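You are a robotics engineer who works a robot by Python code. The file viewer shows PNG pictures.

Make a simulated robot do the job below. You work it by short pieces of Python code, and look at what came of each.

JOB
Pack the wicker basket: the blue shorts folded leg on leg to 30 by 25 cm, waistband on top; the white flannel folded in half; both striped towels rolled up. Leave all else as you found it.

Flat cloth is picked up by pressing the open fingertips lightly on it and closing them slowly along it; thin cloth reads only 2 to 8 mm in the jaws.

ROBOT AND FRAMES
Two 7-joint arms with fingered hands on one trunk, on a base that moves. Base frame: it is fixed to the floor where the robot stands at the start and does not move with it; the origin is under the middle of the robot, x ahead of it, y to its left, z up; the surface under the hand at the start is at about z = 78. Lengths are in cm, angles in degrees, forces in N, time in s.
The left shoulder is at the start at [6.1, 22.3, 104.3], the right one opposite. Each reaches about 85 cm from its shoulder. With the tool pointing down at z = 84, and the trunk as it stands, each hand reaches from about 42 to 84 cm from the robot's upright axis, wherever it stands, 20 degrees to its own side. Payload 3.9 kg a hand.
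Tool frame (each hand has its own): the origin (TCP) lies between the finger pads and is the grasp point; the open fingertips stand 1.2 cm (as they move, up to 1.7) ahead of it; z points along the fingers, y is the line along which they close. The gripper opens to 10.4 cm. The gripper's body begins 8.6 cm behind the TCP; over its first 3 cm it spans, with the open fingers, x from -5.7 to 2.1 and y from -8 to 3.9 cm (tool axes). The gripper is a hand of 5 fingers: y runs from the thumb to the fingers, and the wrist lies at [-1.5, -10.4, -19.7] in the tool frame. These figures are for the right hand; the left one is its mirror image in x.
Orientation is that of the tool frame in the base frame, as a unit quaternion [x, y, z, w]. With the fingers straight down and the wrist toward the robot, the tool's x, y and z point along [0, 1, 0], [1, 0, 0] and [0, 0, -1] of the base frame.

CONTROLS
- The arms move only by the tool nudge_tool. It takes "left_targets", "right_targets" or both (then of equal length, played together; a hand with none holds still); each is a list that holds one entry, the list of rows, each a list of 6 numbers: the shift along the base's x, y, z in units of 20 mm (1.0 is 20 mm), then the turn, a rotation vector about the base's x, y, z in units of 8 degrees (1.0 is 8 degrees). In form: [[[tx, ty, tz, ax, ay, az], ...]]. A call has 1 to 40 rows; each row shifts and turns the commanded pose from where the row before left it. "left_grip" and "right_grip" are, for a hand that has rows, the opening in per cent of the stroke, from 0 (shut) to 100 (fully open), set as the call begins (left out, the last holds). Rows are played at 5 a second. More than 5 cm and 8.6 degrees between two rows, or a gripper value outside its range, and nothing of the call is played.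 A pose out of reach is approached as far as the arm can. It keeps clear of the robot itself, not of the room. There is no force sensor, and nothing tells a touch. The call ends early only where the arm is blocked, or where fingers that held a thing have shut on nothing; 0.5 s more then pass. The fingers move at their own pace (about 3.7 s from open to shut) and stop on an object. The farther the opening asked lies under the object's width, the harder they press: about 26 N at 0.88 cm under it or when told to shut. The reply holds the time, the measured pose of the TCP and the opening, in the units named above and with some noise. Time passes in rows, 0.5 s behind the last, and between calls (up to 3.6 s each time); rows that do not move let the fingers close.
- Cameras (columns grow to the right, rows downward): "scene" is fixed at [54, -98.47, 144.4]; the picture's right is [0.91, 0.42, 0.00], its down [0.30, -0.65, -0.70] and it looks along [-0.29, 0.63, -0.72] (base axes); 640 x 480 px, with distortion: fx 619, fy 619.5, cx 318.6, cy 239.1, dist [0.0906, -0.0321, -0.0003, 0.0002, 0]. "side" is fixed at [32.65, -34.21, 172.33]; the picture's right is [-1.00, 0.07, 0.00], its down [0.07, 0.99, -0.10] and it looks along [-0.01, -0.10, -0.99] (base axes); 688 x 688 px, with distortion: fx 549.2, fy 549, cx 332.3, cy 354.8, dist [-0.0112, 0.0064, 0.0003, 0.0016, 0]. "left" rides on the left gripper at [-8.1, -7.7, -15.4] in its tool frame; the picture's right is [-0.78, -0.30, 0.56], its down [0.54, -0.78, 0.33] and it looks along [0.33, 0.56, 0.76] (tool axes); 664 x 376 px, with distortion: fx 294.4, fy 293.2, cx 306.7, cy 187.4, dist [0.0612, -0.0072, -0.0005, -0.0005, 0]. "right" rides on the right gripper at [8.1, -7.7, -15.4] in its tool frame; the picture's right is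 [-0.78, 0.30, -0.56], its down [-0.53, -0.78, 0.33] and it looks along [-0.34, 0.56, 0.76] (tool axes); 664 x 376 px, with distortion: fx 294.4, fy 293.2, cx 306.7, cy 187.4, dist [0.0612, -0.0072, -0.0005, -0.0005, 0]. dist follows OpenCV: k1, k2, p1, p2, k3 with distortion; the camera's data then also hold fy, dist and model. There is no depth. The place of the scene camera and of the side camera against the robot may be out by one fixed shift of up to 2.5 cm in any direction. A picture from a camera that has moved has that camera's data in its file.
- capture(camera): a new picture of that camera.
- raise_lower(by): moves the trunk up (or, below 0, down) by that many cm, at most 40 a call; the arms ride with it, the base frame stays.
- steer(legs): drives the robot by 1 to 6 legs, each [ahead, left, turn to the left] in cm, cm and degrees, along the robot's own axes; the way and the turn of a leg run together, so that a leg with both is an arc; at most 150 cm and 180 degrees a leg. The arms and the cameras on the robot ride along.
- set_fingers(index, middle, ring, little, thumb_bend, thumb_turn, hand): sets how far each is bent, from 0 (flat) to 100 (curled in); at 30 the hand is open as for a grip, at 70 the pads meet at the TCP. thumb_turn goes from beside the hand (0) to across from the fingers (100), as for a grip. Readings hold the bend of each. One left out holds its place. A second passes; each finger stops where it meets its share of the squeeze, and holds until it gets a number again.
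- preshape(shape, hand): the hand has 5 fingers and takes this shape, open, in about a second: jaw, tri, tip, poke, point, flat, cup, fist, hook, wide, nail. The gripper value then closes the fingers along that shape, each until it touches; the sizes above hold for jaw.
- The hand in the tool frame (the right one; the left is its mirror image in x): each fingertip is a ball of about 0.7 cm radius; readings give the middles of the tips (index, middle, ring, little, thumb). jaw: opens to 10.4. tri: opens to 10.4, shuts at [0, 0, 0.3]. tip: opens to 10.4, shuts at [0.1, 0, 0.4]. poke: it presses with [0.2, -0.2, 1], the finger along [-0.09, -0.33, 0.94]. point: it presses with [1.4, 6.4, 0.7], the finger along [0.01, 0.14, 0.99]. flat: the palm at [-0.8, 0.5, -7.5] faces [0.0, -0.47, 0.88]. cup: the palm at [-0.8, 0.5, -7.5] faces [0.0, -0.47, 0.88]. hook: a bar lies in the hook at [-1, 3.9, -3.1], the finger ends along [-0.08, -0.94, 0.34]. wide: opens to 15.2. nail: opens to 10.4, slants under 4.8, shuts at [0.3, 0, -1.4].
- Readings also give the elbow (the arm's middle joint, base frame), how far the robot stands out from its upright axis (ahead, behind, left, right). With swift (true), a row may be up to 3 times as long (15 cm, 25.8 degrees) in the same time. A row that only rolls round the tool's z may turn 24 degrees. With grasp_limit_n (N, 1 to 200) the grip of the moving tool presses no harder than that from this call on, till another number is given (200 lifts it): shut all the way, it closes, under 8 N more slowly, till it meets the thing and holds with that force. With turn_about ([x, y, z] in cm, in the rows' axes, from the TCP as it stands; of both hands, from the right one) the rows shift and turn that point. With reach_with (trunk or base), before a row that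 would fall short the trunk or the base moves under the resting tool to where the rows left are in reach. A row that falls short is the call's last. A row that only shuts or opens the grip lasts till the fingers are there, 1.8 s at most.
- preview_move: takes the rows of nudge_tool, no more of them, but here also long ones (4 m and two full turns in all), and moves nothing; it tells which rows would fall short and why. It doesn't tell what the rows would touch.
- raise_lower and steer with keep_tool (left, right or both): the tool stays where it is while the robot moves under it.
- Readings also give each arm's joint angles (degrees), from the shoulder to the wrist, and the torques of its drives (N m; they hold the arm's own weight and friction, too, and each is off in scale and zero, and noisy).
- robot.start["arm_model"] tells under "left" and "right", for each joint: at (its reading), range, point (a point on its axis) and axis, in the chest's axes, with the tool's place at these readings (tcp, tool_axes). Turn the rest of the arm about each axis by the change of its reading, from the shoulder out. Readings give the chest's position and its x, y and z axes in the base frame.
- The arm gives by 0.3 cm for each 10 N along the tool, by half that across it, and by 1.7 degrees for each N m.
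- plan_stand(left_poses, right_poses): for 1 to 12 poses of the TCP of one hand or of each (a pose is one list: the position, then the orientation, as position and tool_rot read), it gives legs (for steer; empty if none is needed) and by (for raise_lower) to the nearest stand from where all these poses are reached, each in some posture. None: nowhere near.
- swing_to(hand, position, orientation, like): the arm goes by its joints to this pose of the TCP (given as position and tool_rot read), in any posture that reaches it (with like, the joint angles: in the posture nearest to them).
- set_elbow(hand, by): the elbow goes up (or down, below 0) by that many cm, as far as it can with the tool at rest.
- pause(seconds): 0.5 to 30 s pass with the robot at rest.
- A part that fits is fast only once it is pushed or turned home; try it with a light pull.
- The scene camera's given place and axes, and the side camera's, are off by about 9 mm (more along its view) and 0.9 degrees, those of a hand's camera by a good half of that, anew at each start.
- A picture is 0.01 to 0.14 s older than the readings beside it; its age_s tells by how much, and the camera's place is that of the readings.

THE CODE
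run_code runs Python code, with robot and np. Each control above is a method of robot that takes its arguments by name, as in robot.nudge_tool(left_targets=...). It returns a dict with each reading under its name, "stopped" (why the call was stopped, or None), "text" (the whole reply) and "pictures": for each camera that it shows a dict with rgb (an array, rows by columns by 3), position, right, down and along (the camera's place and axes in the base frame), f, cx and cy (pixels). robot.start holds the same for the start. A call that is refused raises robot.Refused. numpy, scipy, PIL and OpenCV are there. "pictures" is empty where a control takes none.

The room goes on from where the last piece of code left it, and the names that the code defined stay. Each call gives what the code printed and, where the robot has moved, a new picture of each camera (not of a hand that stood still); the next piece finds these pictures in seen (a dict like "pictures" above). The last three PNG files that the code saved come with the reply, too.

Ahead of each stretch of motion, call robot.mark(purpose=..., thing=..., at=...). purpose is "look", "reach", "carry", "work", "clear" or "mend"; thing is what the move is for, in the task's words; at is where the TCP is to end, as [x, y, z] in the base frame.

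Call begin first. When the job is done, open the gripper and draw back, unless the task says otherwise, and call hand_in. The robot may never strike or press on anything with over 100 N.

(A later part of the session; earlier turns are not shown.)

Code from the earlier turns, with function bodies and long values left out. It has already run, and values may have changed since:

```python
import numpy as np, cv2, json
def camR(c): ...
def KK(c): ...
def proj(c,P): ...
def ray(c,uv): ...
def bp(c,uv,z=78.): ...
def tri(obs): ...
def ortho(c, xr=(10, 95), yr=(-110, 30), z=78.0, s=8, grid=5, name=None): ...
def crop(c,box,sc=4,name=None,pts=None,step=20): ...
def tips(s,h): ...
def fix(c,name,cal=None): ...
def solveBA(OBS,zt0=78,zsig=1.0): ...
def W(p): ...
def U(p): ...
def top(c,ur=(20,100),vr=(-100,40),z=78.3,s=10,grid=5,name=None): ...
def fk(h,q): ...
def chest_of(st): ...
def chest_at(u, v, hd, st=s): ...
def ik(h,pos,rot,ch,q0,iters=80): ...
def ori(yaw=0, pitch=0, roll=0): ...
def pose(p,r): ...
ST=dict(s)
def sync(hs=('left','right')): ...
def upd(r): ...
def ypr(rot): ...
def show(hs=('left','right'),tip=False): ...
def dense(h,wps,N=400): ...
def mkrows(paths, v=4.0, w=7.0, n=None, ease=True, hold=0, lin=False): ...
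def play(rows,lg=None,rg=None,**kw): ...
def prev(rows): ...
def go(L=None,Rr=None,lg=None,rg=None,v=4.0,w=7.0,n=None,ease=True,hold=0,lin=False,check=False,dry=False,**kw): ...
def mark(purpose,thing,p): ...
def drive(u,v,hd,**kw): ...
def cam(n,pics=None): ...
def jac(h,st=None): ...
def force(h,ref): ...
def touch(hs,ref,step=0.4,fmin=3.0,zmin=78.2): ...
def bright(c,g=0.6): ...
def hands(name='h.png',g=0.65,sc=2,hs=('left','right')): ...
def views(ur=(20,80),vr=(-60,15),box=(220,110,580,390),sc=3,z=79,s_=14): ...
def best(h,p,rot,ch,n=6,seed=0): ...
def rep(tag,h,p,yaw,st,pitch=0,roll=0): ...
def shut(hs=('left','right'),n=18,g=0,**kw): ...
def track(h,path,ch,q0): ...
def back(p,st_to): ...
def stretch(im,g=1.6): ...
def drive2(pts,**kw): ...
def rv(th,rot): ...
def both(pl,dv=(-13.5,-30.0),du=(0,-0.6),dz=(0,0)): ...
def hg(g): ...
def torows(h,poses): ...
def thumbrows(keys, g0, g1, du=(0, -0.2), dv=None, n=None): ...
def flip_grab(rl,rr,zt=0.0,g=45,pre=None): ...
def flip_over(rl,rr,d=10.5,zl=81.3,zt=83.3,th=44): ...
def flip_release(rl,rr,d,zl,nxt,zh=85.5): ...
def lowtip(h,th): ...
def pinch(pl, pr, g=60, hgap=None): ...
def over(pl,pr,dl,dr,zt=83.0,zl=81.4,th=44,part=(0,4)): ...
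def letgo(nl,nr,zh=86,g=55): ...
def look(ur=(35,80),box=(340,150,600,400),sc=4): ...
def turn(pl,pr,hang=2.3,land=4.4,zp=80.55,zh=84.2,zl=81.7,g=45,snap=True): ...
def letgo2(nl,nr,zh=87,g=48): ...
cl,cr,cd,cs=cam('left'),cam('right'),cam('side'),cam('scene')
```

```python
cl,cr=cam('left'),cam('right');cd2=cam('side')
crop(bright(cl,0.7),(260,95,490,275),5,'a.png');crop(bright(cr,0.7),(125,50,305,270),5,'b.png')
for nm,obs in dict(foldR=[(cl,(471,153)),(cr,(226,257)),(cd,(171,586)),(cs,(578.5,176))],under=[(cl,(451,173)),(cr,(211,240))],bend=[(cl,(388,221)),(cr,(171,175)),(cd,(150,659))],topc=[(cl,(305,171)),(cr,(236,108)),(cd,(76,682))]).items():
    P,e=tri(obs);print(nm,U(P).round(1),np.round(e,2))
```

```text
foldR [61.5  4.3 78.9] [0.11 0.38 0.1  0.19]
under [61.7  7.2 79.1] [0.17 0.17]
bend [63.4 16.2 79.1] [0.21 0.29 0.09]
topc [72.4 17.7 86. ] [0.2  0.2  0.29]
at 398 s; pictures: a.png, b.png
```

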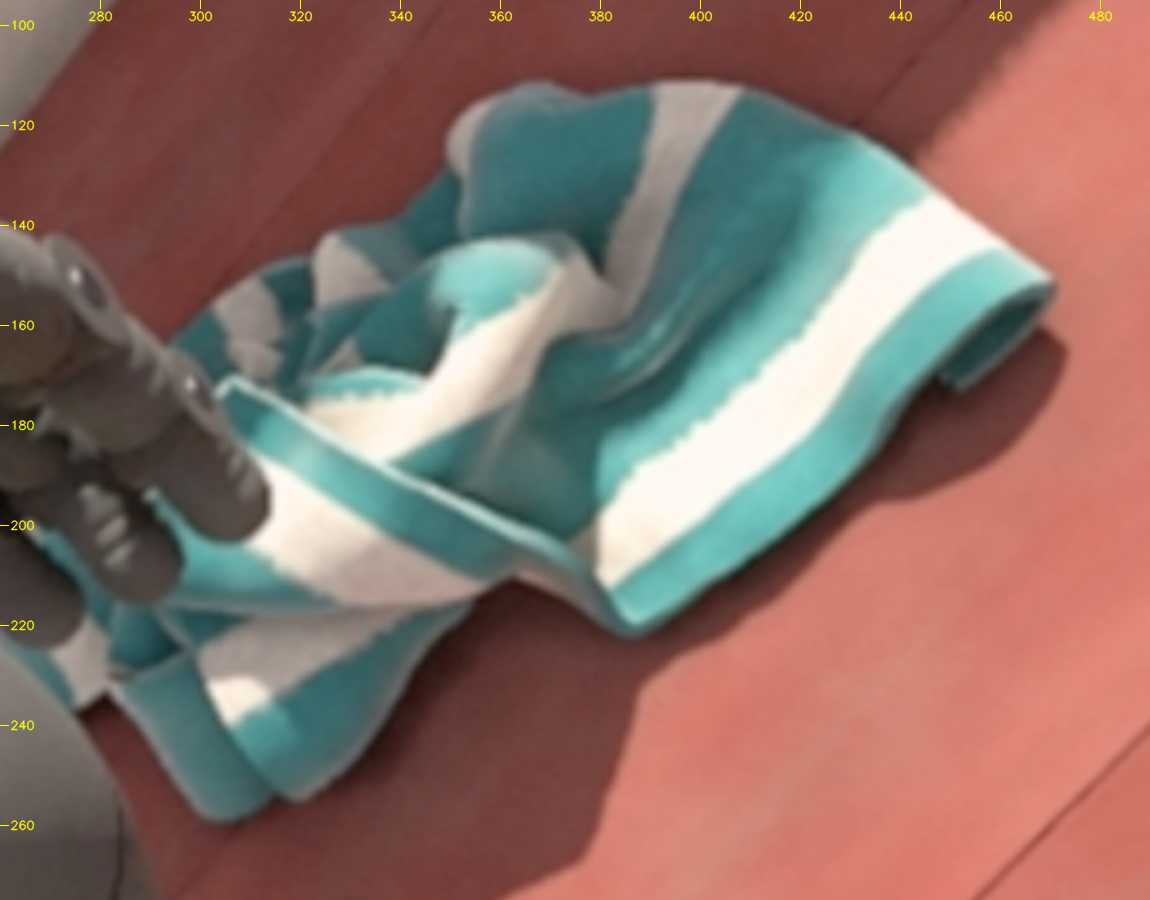

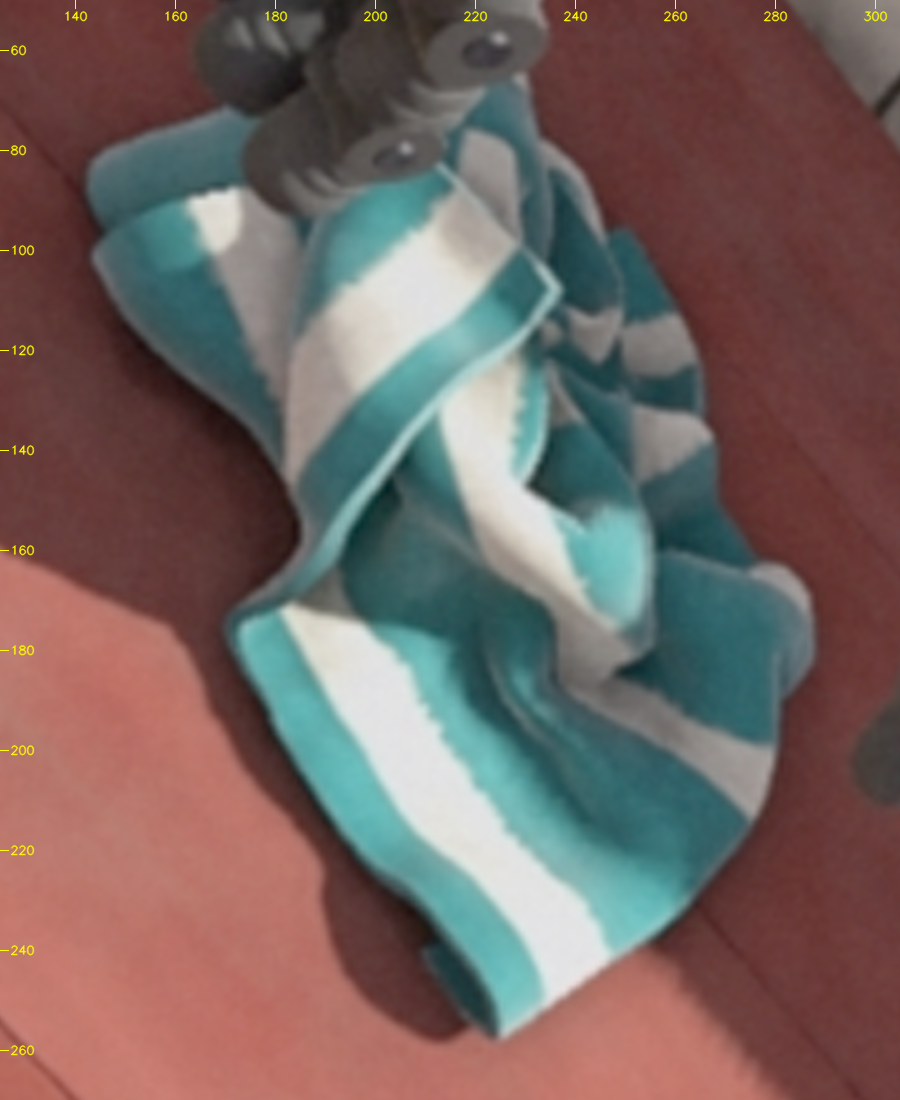

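```python
def polym(c1,pts,c2,poly):
    poly=np.array(poly,float);t=np.linspace(0,len(poly)-1,200);S=np.c_[np.interp(t,range(len(poly)),poly[:,0]),np.interp(t,range(len(poly)),poly[:,1])]
    for p in pts:
        res=[tri([(c1,p),(c2,s)]) for s in S];k=np.argmin([r[1][0] for r in res]);print(p,S[k].round(),U(res[k][0]).round(1),round(res[k][1][0],2))
polym(cr,[(236,108),(224,120),(213,131),(200,147),(190,162),(180,170)],cd,[(76,682),(84,678),(100,678),(120,675),(130,668),(138,661),(150,659)])
print('heap');polym(cr,[(229,130),(229,145),(215,135),(218,150)],cd,[(88,677),(95,664),(105,656)])
for nm,obs in dict(s1=[(cr,(181,133)),(cl,(345,216))],s2=[(cr,(191,108)),(cl,(318,211))],s3=[(cr,(228,99)),(cl,(303,183))],w=[(cr,(229,146)),(cl,(346,169)),(cd,(105,656))]).items():
    P,e=tri(obs);print(nm,U(P).round(1),np.round(e,2))
for y in(-90,-70,-55):
    for p in(0,-20,-35): rep('B',"left",(71,18.5,85),y,(1,11.5,0),p)
```

```text
(236, 108) [ 76. 682.] [72.6 17.8 85.6] 0.21
(224, 120) [ 86. 678.] [72.  18.2 83.1] 0.0
(213, 131) [103. 678.] [69.  17.4 84. ] 0.0
(200, 147) [121. 674.] [66.1 16.4 84.2] 0.0
(190, 162) [133. 665.] [65.2 16.1 81.7] 0.01
(180, 170) [141. 660.] [64.7 16.4 79.2] 0.0
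heap
(229, 130) [ 91. 671.] [70.9 16.5 84. ] 0.0
(229, 145) [101. 659.] [70.  15.1 83.2] 0.0
(215, 135) [ 95. 664.] [72.7 18.3 78.1] 0.0
(218, 150) [105. 656.] [70.6 16.  79.7] 0.1
s1 [64.9 18.5 85. ] [0.14 0.14]
s2 [67.4 20.1 86. ] [0.08 0.08]
s3 [71.7 19.  86.5] [0.26 0.26]
w [69.3 14.4 84. ] [0.39 0.2  0.34]
B    left   (71, 18.5, 85) yaw -90 st (1, 11.5, 0) err 1.9 margin 17 [ 97.   4. -66.  19. 102. -82. -77.] elb [ 40.  31. 105.]
B    left   (71, 18.5, 85) yaw -90 st (1, 11.5, 0) err 2.6 margin 18 [100.  -1. -76.  20.  92. -84. -69.] elb [ 39.  27. 106.]
B    left   (71, 18.5, 85) yaw -90 st (1, 11.5, 0) err 3.5 margin 17 [102.  -6. -84.  20.  85. -87. -65.] elb [ 38.  25. 106.]
B    left   (71, 18.5, 85) yaw -70 st (1, 11.5, 0) err 0.0 margin 26 [ 96.   8. -68.  28.  99. -73. -55.] elb [ 40.  36. 102.]
B    left   (71, 18.5, 85) yaw -70 st (1, 11.5, 0) err 1.8 margin 17 [100.  -2. -74.  19.  87. -81. -50.] elb [ 39.  27. 106.]
B    left   (71, 18.5, 85) yaw -70 st (1, 11.5, 0) err 4.1 margin 17 [101.  -6. -82.  19.  83. -86. -46.] elb [ 38.  25. 106.]
B    left   (71, 18.5, 85) yaw -55 st (1, 11.5, 0) err 0.0 margin 38 [ 94.  15. -71.  46.  91. -65. -29.] elb [ 39.  41. 101.]
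B    left   (71, 18.5, 85) yaw -55 st (1, 11.5, 0) err 1.2 margin 2 [103. -12. -85.   4.  97. -79. -46.] elb [ 39.  29. 106.]
B    left   (71, 18.5, 85) yaw -55 st (1, 11.5, 0) err 4.1 margin 19 [104.  -4. -94.  21.  95. -82. -30.] elb [ 39.  26. 106.]
at 398 s; pictures: none, as the robot has not moved
```

```python
for st in((4,9,-15),(3,10,-20),(5,8,-10)):
    ch=chest_at(*st)
    path=[((62+8.3*a,5+12*a,98-9*a),ori(-35-45*a,-35*a)) for a in np.linspace(0,1,6)]+[((70.3,19.5,86),ori(-80,-35)),((66,24,93),ori(-55,-10)),((60,30,92),ori(-35,20))]
    print(st,track('left',path,ch,ST['left_joint angles']))
    rep('A','right',(63,12,79.3),45,st,0);rep('A','right',(63,12,79.3),0,st,10)
```

```text
(4, 9, -15) [(np.float64(0.0), 28, 3, 120), (np.float64(0.0), 31, 3, 118), (np.float64(0.0), 33, 3, 116), (np.float64(0.0), 34, 3, 115), (np.float64(0.0), 33, 3, 113), (np.float64(0.0), 30, 6, 112), (np.float64(0.0), 30, 3, 111), (np.float64(0.0), 32, 3, 113), (np.float64(0.0), 21, 4, 103)]
A    right  (63, 12, 79.3) yaw 45 st (4, 9, -15) err 0.0 margin 20 [ 95.  -3. -91.  63.  80. -50.   8.] elb [ 36. -19. 101.]
A    right  (63, 12, 79.3) yaw 0 st (4, 9, -15) err 0.0 margin 17 [ 88.  -6. -88.  76.  32. -74.  74.] elb [ 36. -17.  97.]
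(3, 10, -20) [(np.float64(0.0), 26, 3, 120), (np.float64(0.0), 28, 3, 118), (np.float64(0.0), 30, 3, 116), (np.float64(0.0), 31, 3, 115), (np.float64(0.0), 30, 3, 113), (np.float64(0.0), 29, 3, 112), (np.float64(0.0), 28, 3, 111), (np.float64(0.0), 29, 3, 112), (np.float64(0.0), 20, 4, 101)]
A    right  (63, 12, 79.3) yaw 45 st (3, 10, -20) err 0.0 margin 12 [ 93. -11. -89.  53.  84. -50.  -2.] elb [ 33. -16. 101.]
A    right  (63, 12, 79.3) yaw 0 st (3, 10, -20) err 0.0 margin 11 [ 88. -12. -88.  69.  34. -69.  70.] elb [ 33. -15.  98.]
(5, 8, -10) [(np.float64(0.0), 31, 3, 121), (np.float64(0.0), 33, 3, 118), (np.float64(0.0), 35, 3, 116), (np.float64(0.0), 36, 3, 114), (np.float64(0.0), 34, 6, 113), (np.float64(0.0), 29, 6, 111), (np.float64(0.0), 32, 6, 110), (np.float64(0.0), 35, 3, 113), (np.float64(0.0), 23, 4, 105)]
A    right  (63, 12, 79.3) yaw 45 st (5, 8, -10) err 0.0 margin 27 [ 89.   4. -83.  72.  68. -57.  15.] elb [ 39. -21.  98.]
A    right  (63, 12, 79.3) yaw 0 st (5, 8, -10) err 0.0 margin 22 [ 87.  -1. -88.  83.  31. -78.  78.] elb [ 39. -18.  97.]
at 398 s; pictures: none, as the robot has not moved
```

```python
mark('reach','teal striped towel',(70.3,19.4,86.2))
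drive(5,8,-10)
oB=ori(-80,-35)
go(L=[((67,11,94),ori(-60,-20)),((70.2,16.2,87.6),oB)],lg=26,check=True)
show(['left','right'],True)
cl,cr=cam('left'),cam('right')
crop(bright(cl,0.7),(200,80,560,376),3,'a.png');crop(bright(cr,0.7),(0,0,300,240),4,'b.png')
```

```text
preview 11 ['every row is in reach']
t 402.7 stopped None | robot [4.81 8.06] -9.9 chest [  7.38   7.56 104.88]
  left pos [70.25 16.22 87.56] cmd [70.2 16.2 87.6] ypr [-80.1 -34.9  -0. ] gap 2.7 
     q [113.9, 16.3, -111.3, 47.2, 112.8, -84.9, -42.6] tq [18.63, -0.63, 5.29, -1.95, -0.02, 0.17, -0.03] elb [ 46.8   30.86 111.1 ]
     tips [[-0.63, 2.12, 0.37], [1.13, 2.09, 0.46], [2.75, 2.16, 0.1], [4.36, 2.45, -1.18], [0.0, -2.14, 0.34]] bend [60.0, 59.0, 59.0, 59.0, 60.0, 100.0] 
     tipsW [[69.9, 14.6, 86.0], [71.6, 15.0, 86.0], [73.3, 15.0, 86.2], [75.0, 14.3, 87.1], [69.9, 18.1, 88.5]]
  right pos [60.27 -9.21 99.25] cmd [60.23 -9.19 99.28] ypr [10.6  0.2 -0. ] gap 5.18 
     q [138.2, 29.4, -115.4, 95.6, 95.8, -54.6, 46.1] tq [13.98, -0.89, 7.03, -1.83, -0.6, 0.4, 0.03] elb [ 27.99 -33.4  121.6 ]
     tips [[0.58, 3.25, 0.4], [-1.08, 3.24, 0.33], [-2.77, 3.27, 0.01], [-4.21, 3.64, -1.1], [-0.06, -3.4, 0.27]] bend [50.0, 50.0, 50.0, 50.0, 51.0, 100.0] 
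     tipsW [[63.4, -8.0, 98.9], [63.7, -9.7, 98.9], [64.0, -11.3, 99.2], [64.6, -12.7, 100.4], [56.9, -9.9, 99.0]]
at 403 s; pictures: scene, right, left, side, a.png, b.png
```

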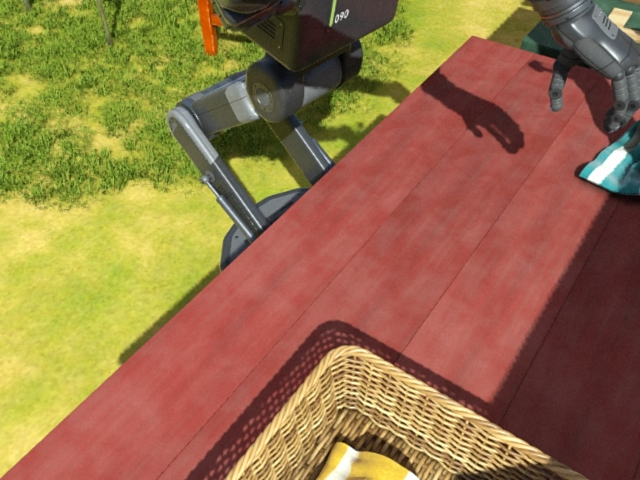

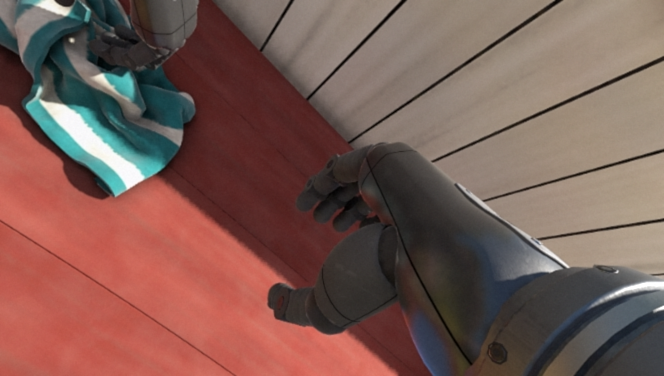

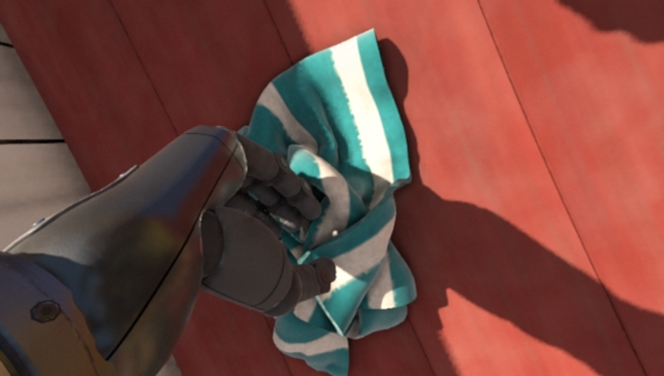

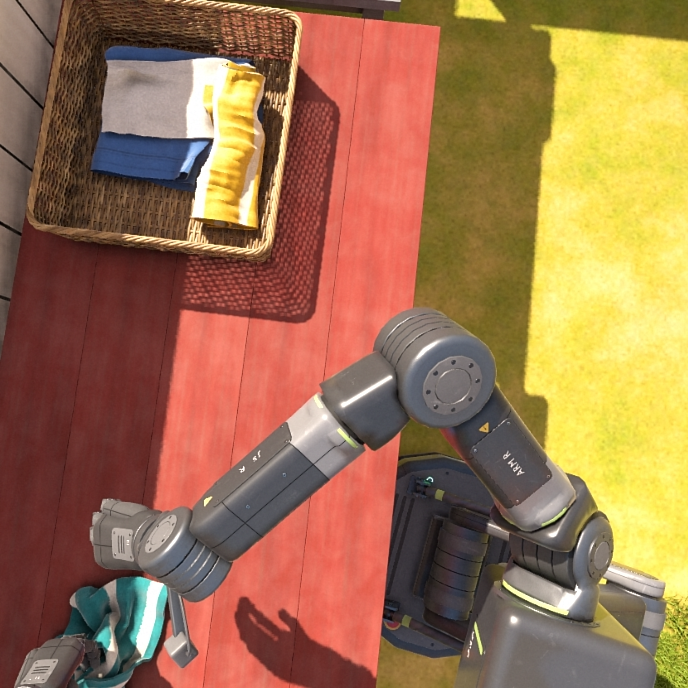

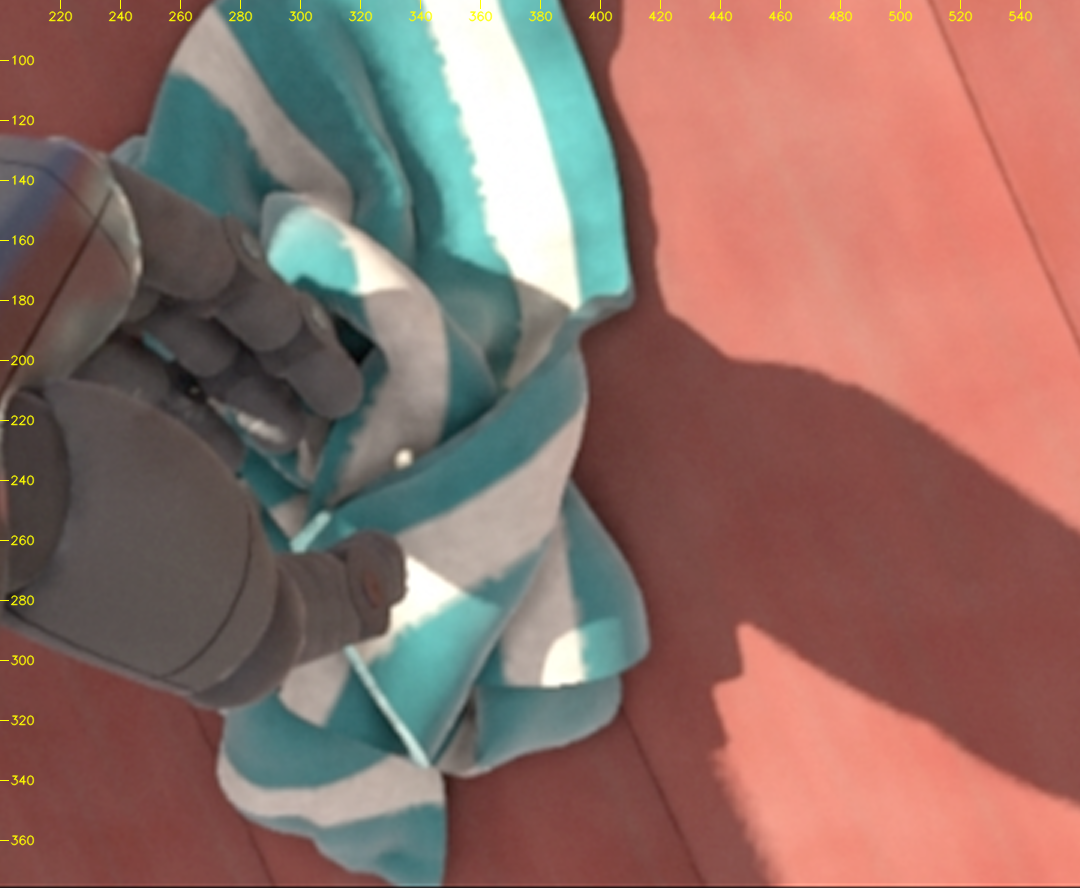

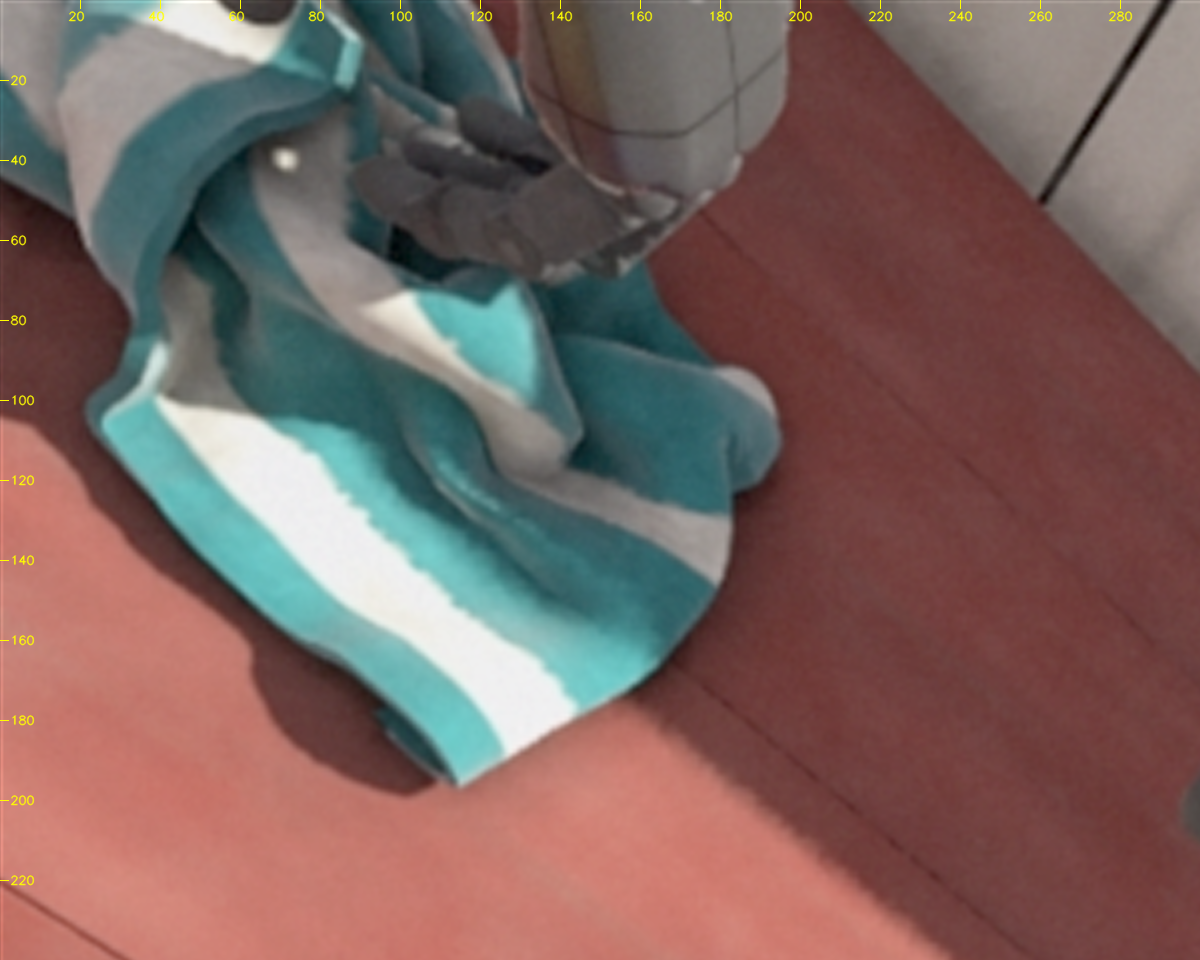

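```python
for nm,a,b in [('B',(309,251),(85,22)),('B2',(298,263),(89,10)),('spot',(334.5,233),(71.5,39.5)),('bend',(410,179),(25,105)),('foldR',(373,29),(114,196)),('st',(392,183),(39,99))]:
    P,e=tri([(cl,a),(cr,b)]);print(nm,U(P).round(2),np.round(e,2))
polym(cr,[(75,27),(62,33),(52,45),(42,65)],cl,[(309,251),(330,241),(350,228),(370,212),(392,188)])
```

```text
B [71.7  17.58 85.08] [0.01 0.01]
B2 [72.45 17.87 86.02] [0.02 0.02]
spot [69.74 17.23 83.97] [0.07 0.07]
bend [63.49 16.3  78.85] [0.15 0.15]
foldR [61.47  4.32 79.14] [0.08 0.08]
st [64.83 16.09 79.05] [0.05 0.05]
(75, 27) [323. 245.] [70.6 17.5 85. ] 0.0
(62, 33) [341. 234.] [68.9 17.2 85.3] 0.0
(52, 45) [357. 222.] [67.7 17.  84.5] 0.0
(42, 65) [376. 205.] [66.2 16.7 82.9] 0.0
at 403 s; pictures: none, as the robot has not moved
```

```python
oB=ori(-80,-44)
go(L=[((70.3,17.0,86.3),oB),((70.0,19.8,86.3),oB)],lg=35,v=1.0,check=True)
go(L=[((70.0,19.8,86.6),oB)],lg=0,n=8,ease=False,hold=1)
show(['left'],True)
go(L=[((69,20.3,91),ori(-74,-32))],v=1.5)
show(['left'],True)
cl,cr=cam('left'),cam('right')
crop(bright(cl,0.7),(200,60,560,376),3,'a.png');crop(bright(cr,0.7),(0,0,300,240),4,'b.png')
```

```text
preview 5 ['every row is in reach']
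t 408.2 stopped None | robot [4.81 8.06] -9.9 chest [  7.39   7.55 104.85]
  left pos [70.13 19.77 86.56] cmd [70.  19.8 86.6] ypr [-80.1 -43.9  -0.1] gap 0.0 
     q [113.8, 15.0, -116.7, 45.6, 110.8, -88.3, -43.9] tq [19.18, -0.28, 4.53, -2.15, -0.09, -0.03, -0.01] elb [ 46.93  30.17 110.9 ]
     tips [[-0.71, 0.41, 0.46], [1.12, 0.16, 0.22], [2.68, 0.42, -0.01], [4.39, 0.56, -1.24], [0.03, -0.21, 0.09]] bend [68.0, 71.0, 71.0, 71.0, 72.0, 100.0] 
     tipsW [[69.4, 19.7, 85.9], [71.2, 20.0, 86.3], [72.8, 19.9, 86.3], [74.7, 19.3, 87.1], [70.1, 20.0, 86.6]]
t 409.5 stopped None | robot [4.81 8.06] -9.9 chest [  7.37   7.59 104.85]
  left pos [69.06 20.32 90.96] cmd [69.  20.3 91. ] ypr [-74.1 -31.8  -0.2] gap 0.0 
     q [118.8, 25.6, -110.8, 56.3, 113.9, -85.0, -36.8] tq [18.42, -0.75, 5.94, -1.73, 0.08, 0.07, -0.02] elb [ 45.51  36.21 113.2 ]
     tips [[-0.71, 0.41, 0.46], [1.12, 0.33, 0.39], [2.68, 0.42, -0.01], [4.39, 0.56, -1.24], [0.07, -0.25, 0.18]] bend [69.0, 71.0, 71.0, 71.0, 72.0, 100.0] 
     tipsW [[68.4, 20.0, 90.4], [70.2, 20.6, 90.5], [71.7, 20.7, 90.7], [73.6, 20.4, 91.7], [69.0, 20.6, 90.9]]
at 410 s; pictures: scene, left, side, a.png, b.png
```

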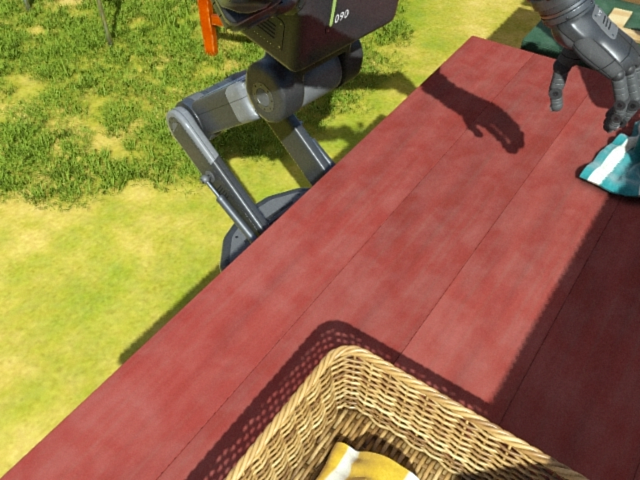

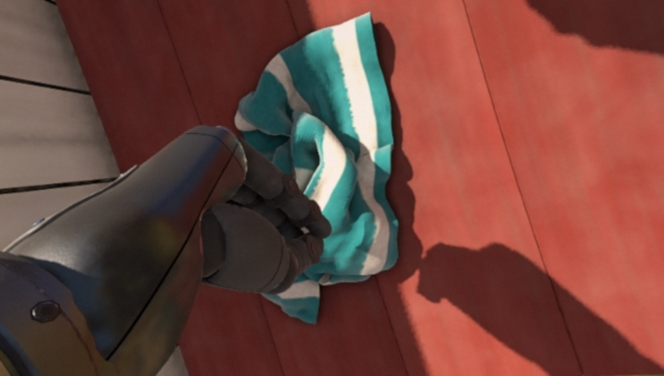

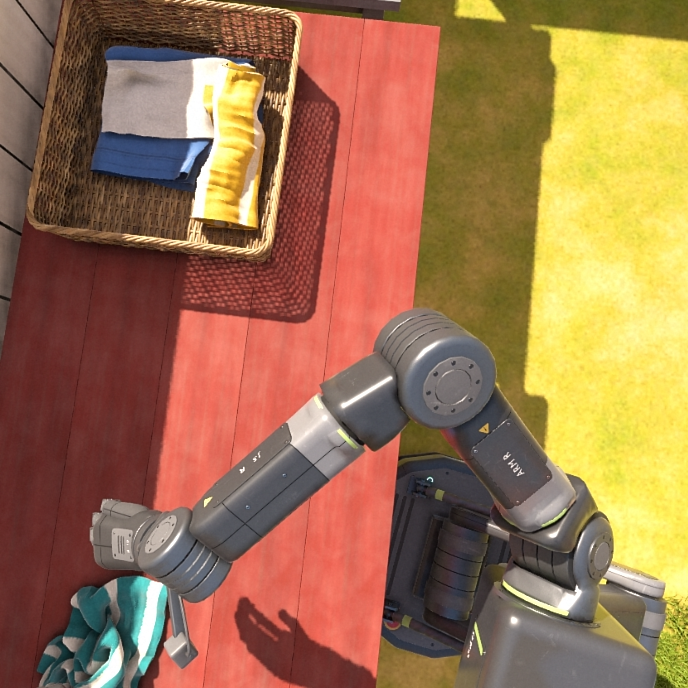

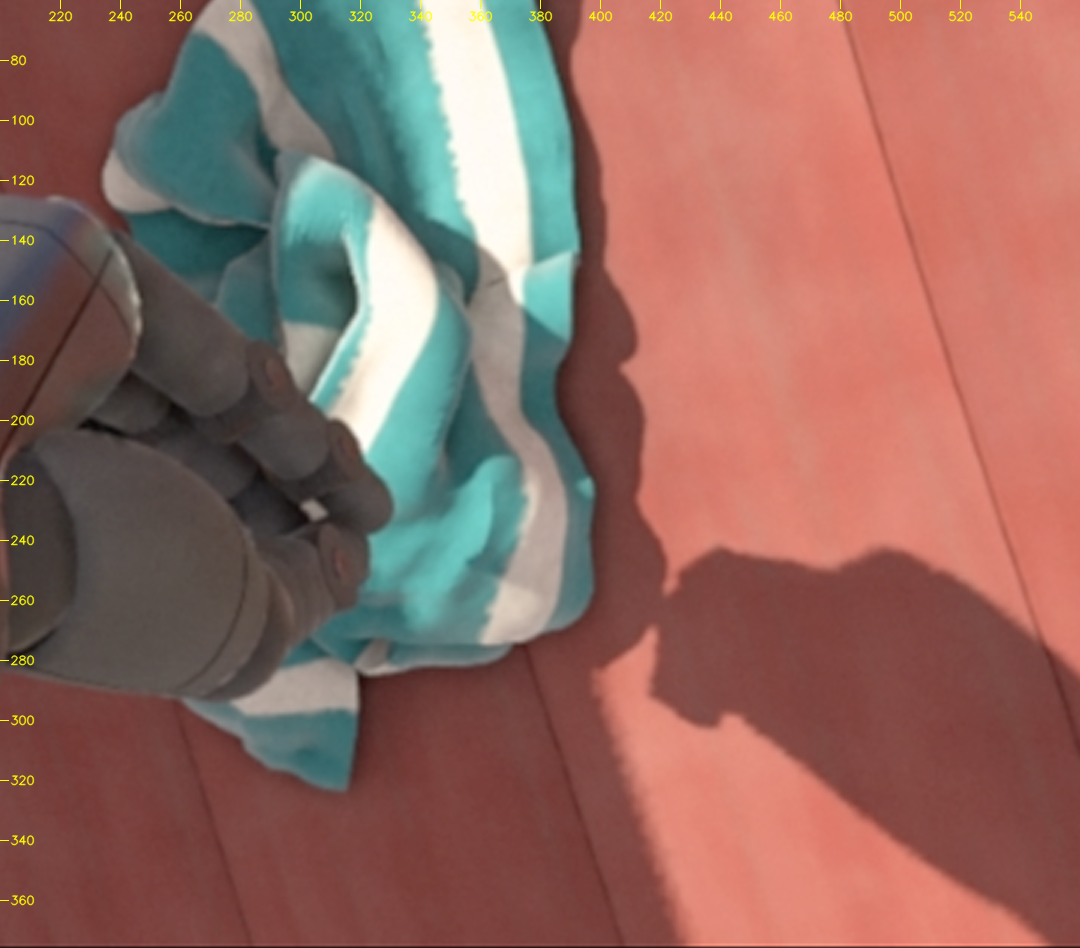

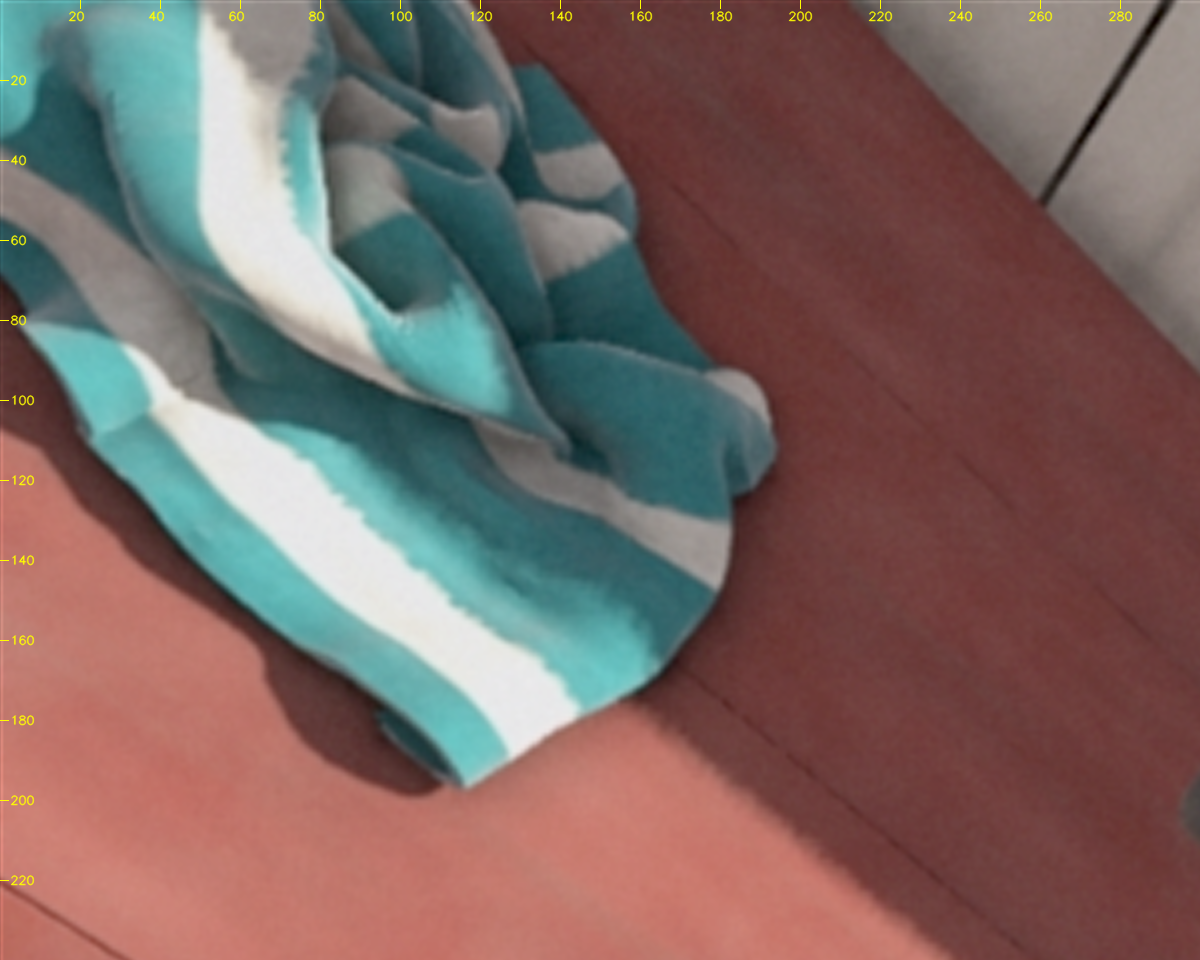

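```python
cl1=cl
top(cl,(55,85),(-2,36),s=24,name='a.png',z=80.5)
crop(bright(cl,0.8),(280,190,430,340),7,'b.png');crop(cam('scene'),(560,90,640,210),8,'c.png')
```

```text
at 410 s; pictures: a.png, b.png, c.png
```

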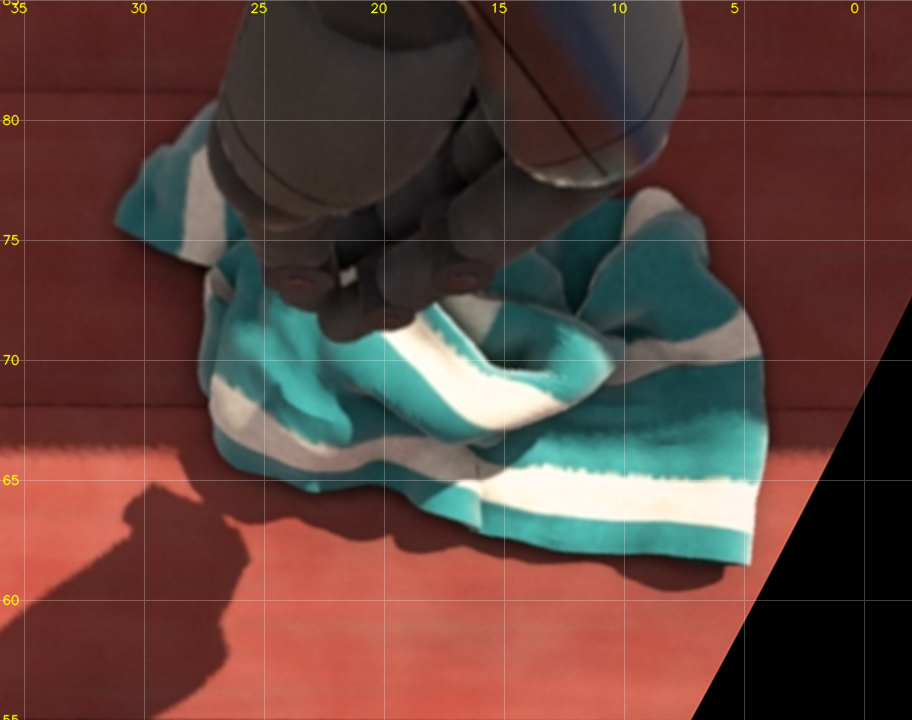

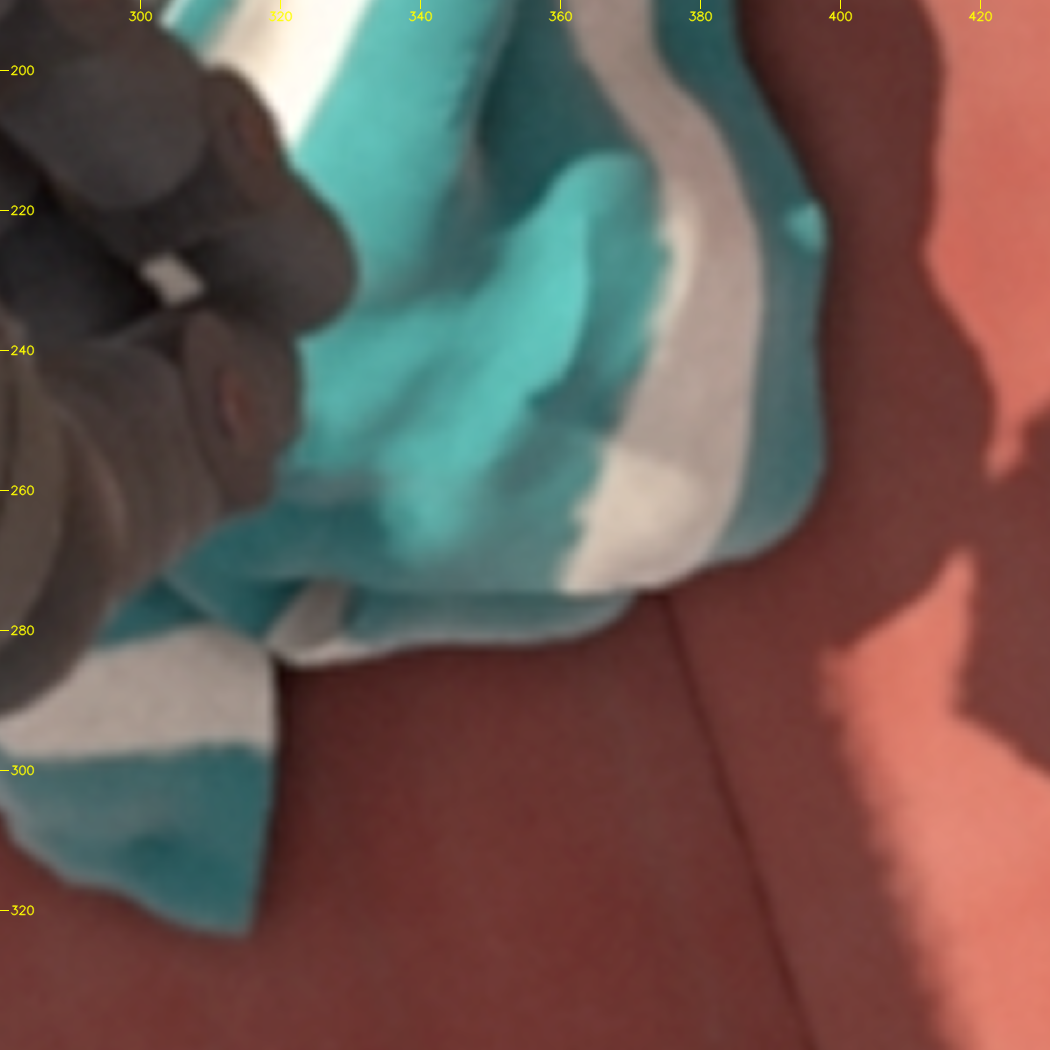

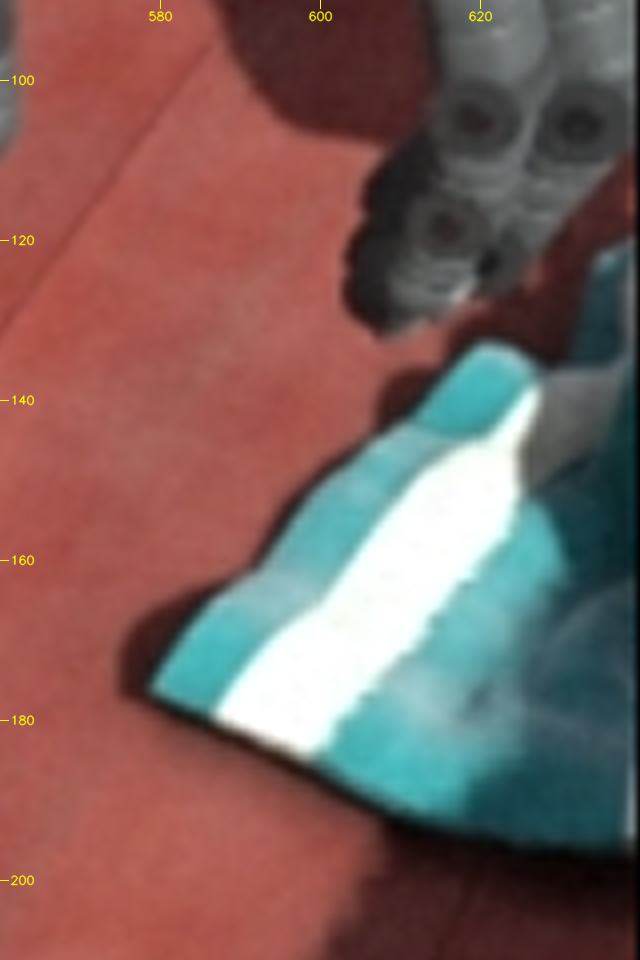

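```python
mark('mend','teal striped towel',(62,25,87))
go(L=[((65,23,90.5),ori(-45,-5)),((60,25.5,87),ori(-15,22))],Rr=[((59,0,93),ori(12,10)),((57,6,86),ori(15,22))],lg=45,rg=45,check=True)
show(['left','right'],True)
cl,cr=cam('left'),cam('right')
crop(bright(cl,0.7),(220,40,580,300),3,'a.png');crop(bright(cr,0.7),(40,20,400,300),3,'b.png')
```

```text
preview 14 ['every row is in reach']
t 412.9 stopped None | robot [4.81 8.06] -9.9 chest [  7.21   7.77 105.01]
  left pos [60.1  25.61 87.  ] cmd [60.  25.5 87. ] ypr [-14.9  21.9   0.1] gap 4.65 
     q [119.3, 74.4, -117.5, 132.1, 29.4, -52.2, 77.8] tq [9.05, -3.47, 6.86, 0.34, -0.75, 0.28, 0.01] elb [ 30.16  57.79 106.9 ]
     tips [[-0.6, 3.0, 0.38], [1.23, 3.1, 0.39], [2.84, 3.11, 0.06], [4.31, 3.29, -1.17], [-0.06, -3.29, 0.3]] bend [52.0, 52.0, 52.0, 52.0, 51.0, 100.0] 
     tipsW [[62.8, 24.3, 87.8], [63.3, 26.0, 87.8], [63.6, 27.6, 88.1], [63.7, 29.1, 89.3], [57.2, 26.3, 85.5]]
  right pos [57.03  6.14 85.99] cmd [57.  6. 86.] ypr [14.9 22.1 -0.1] gap 4.68 
     q [120.7, 13.5, -118.5, 115.4, 30.3, -59.3, 107.5] tq [13.61, 0.58, 7.23, -0.37, -1.11, -0.31, 0.06] elb [ 36.11 -26.11 114.81]
     tips [[0.65, 2.94, 0.42], [-1.1, 2.98, 0.42], [-2.77, 3.11, -0.01], [-4.38, 3.29, -1.17], [0.02, -3.19, 0.23]] bend [52.0, 52.0, 52.0, 52.0, 50.0, 100.0] 
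     tipsW [[59.6, 7.5, 86.7], [60.1, 5.8, 86.7], [60.5, 4.2, 87.2], [60.7, 2.6, 88.3], [54.3, 5.4, 84.6]]
at 413 s; pictures: scene, right, left, side, a.png, b.png
```

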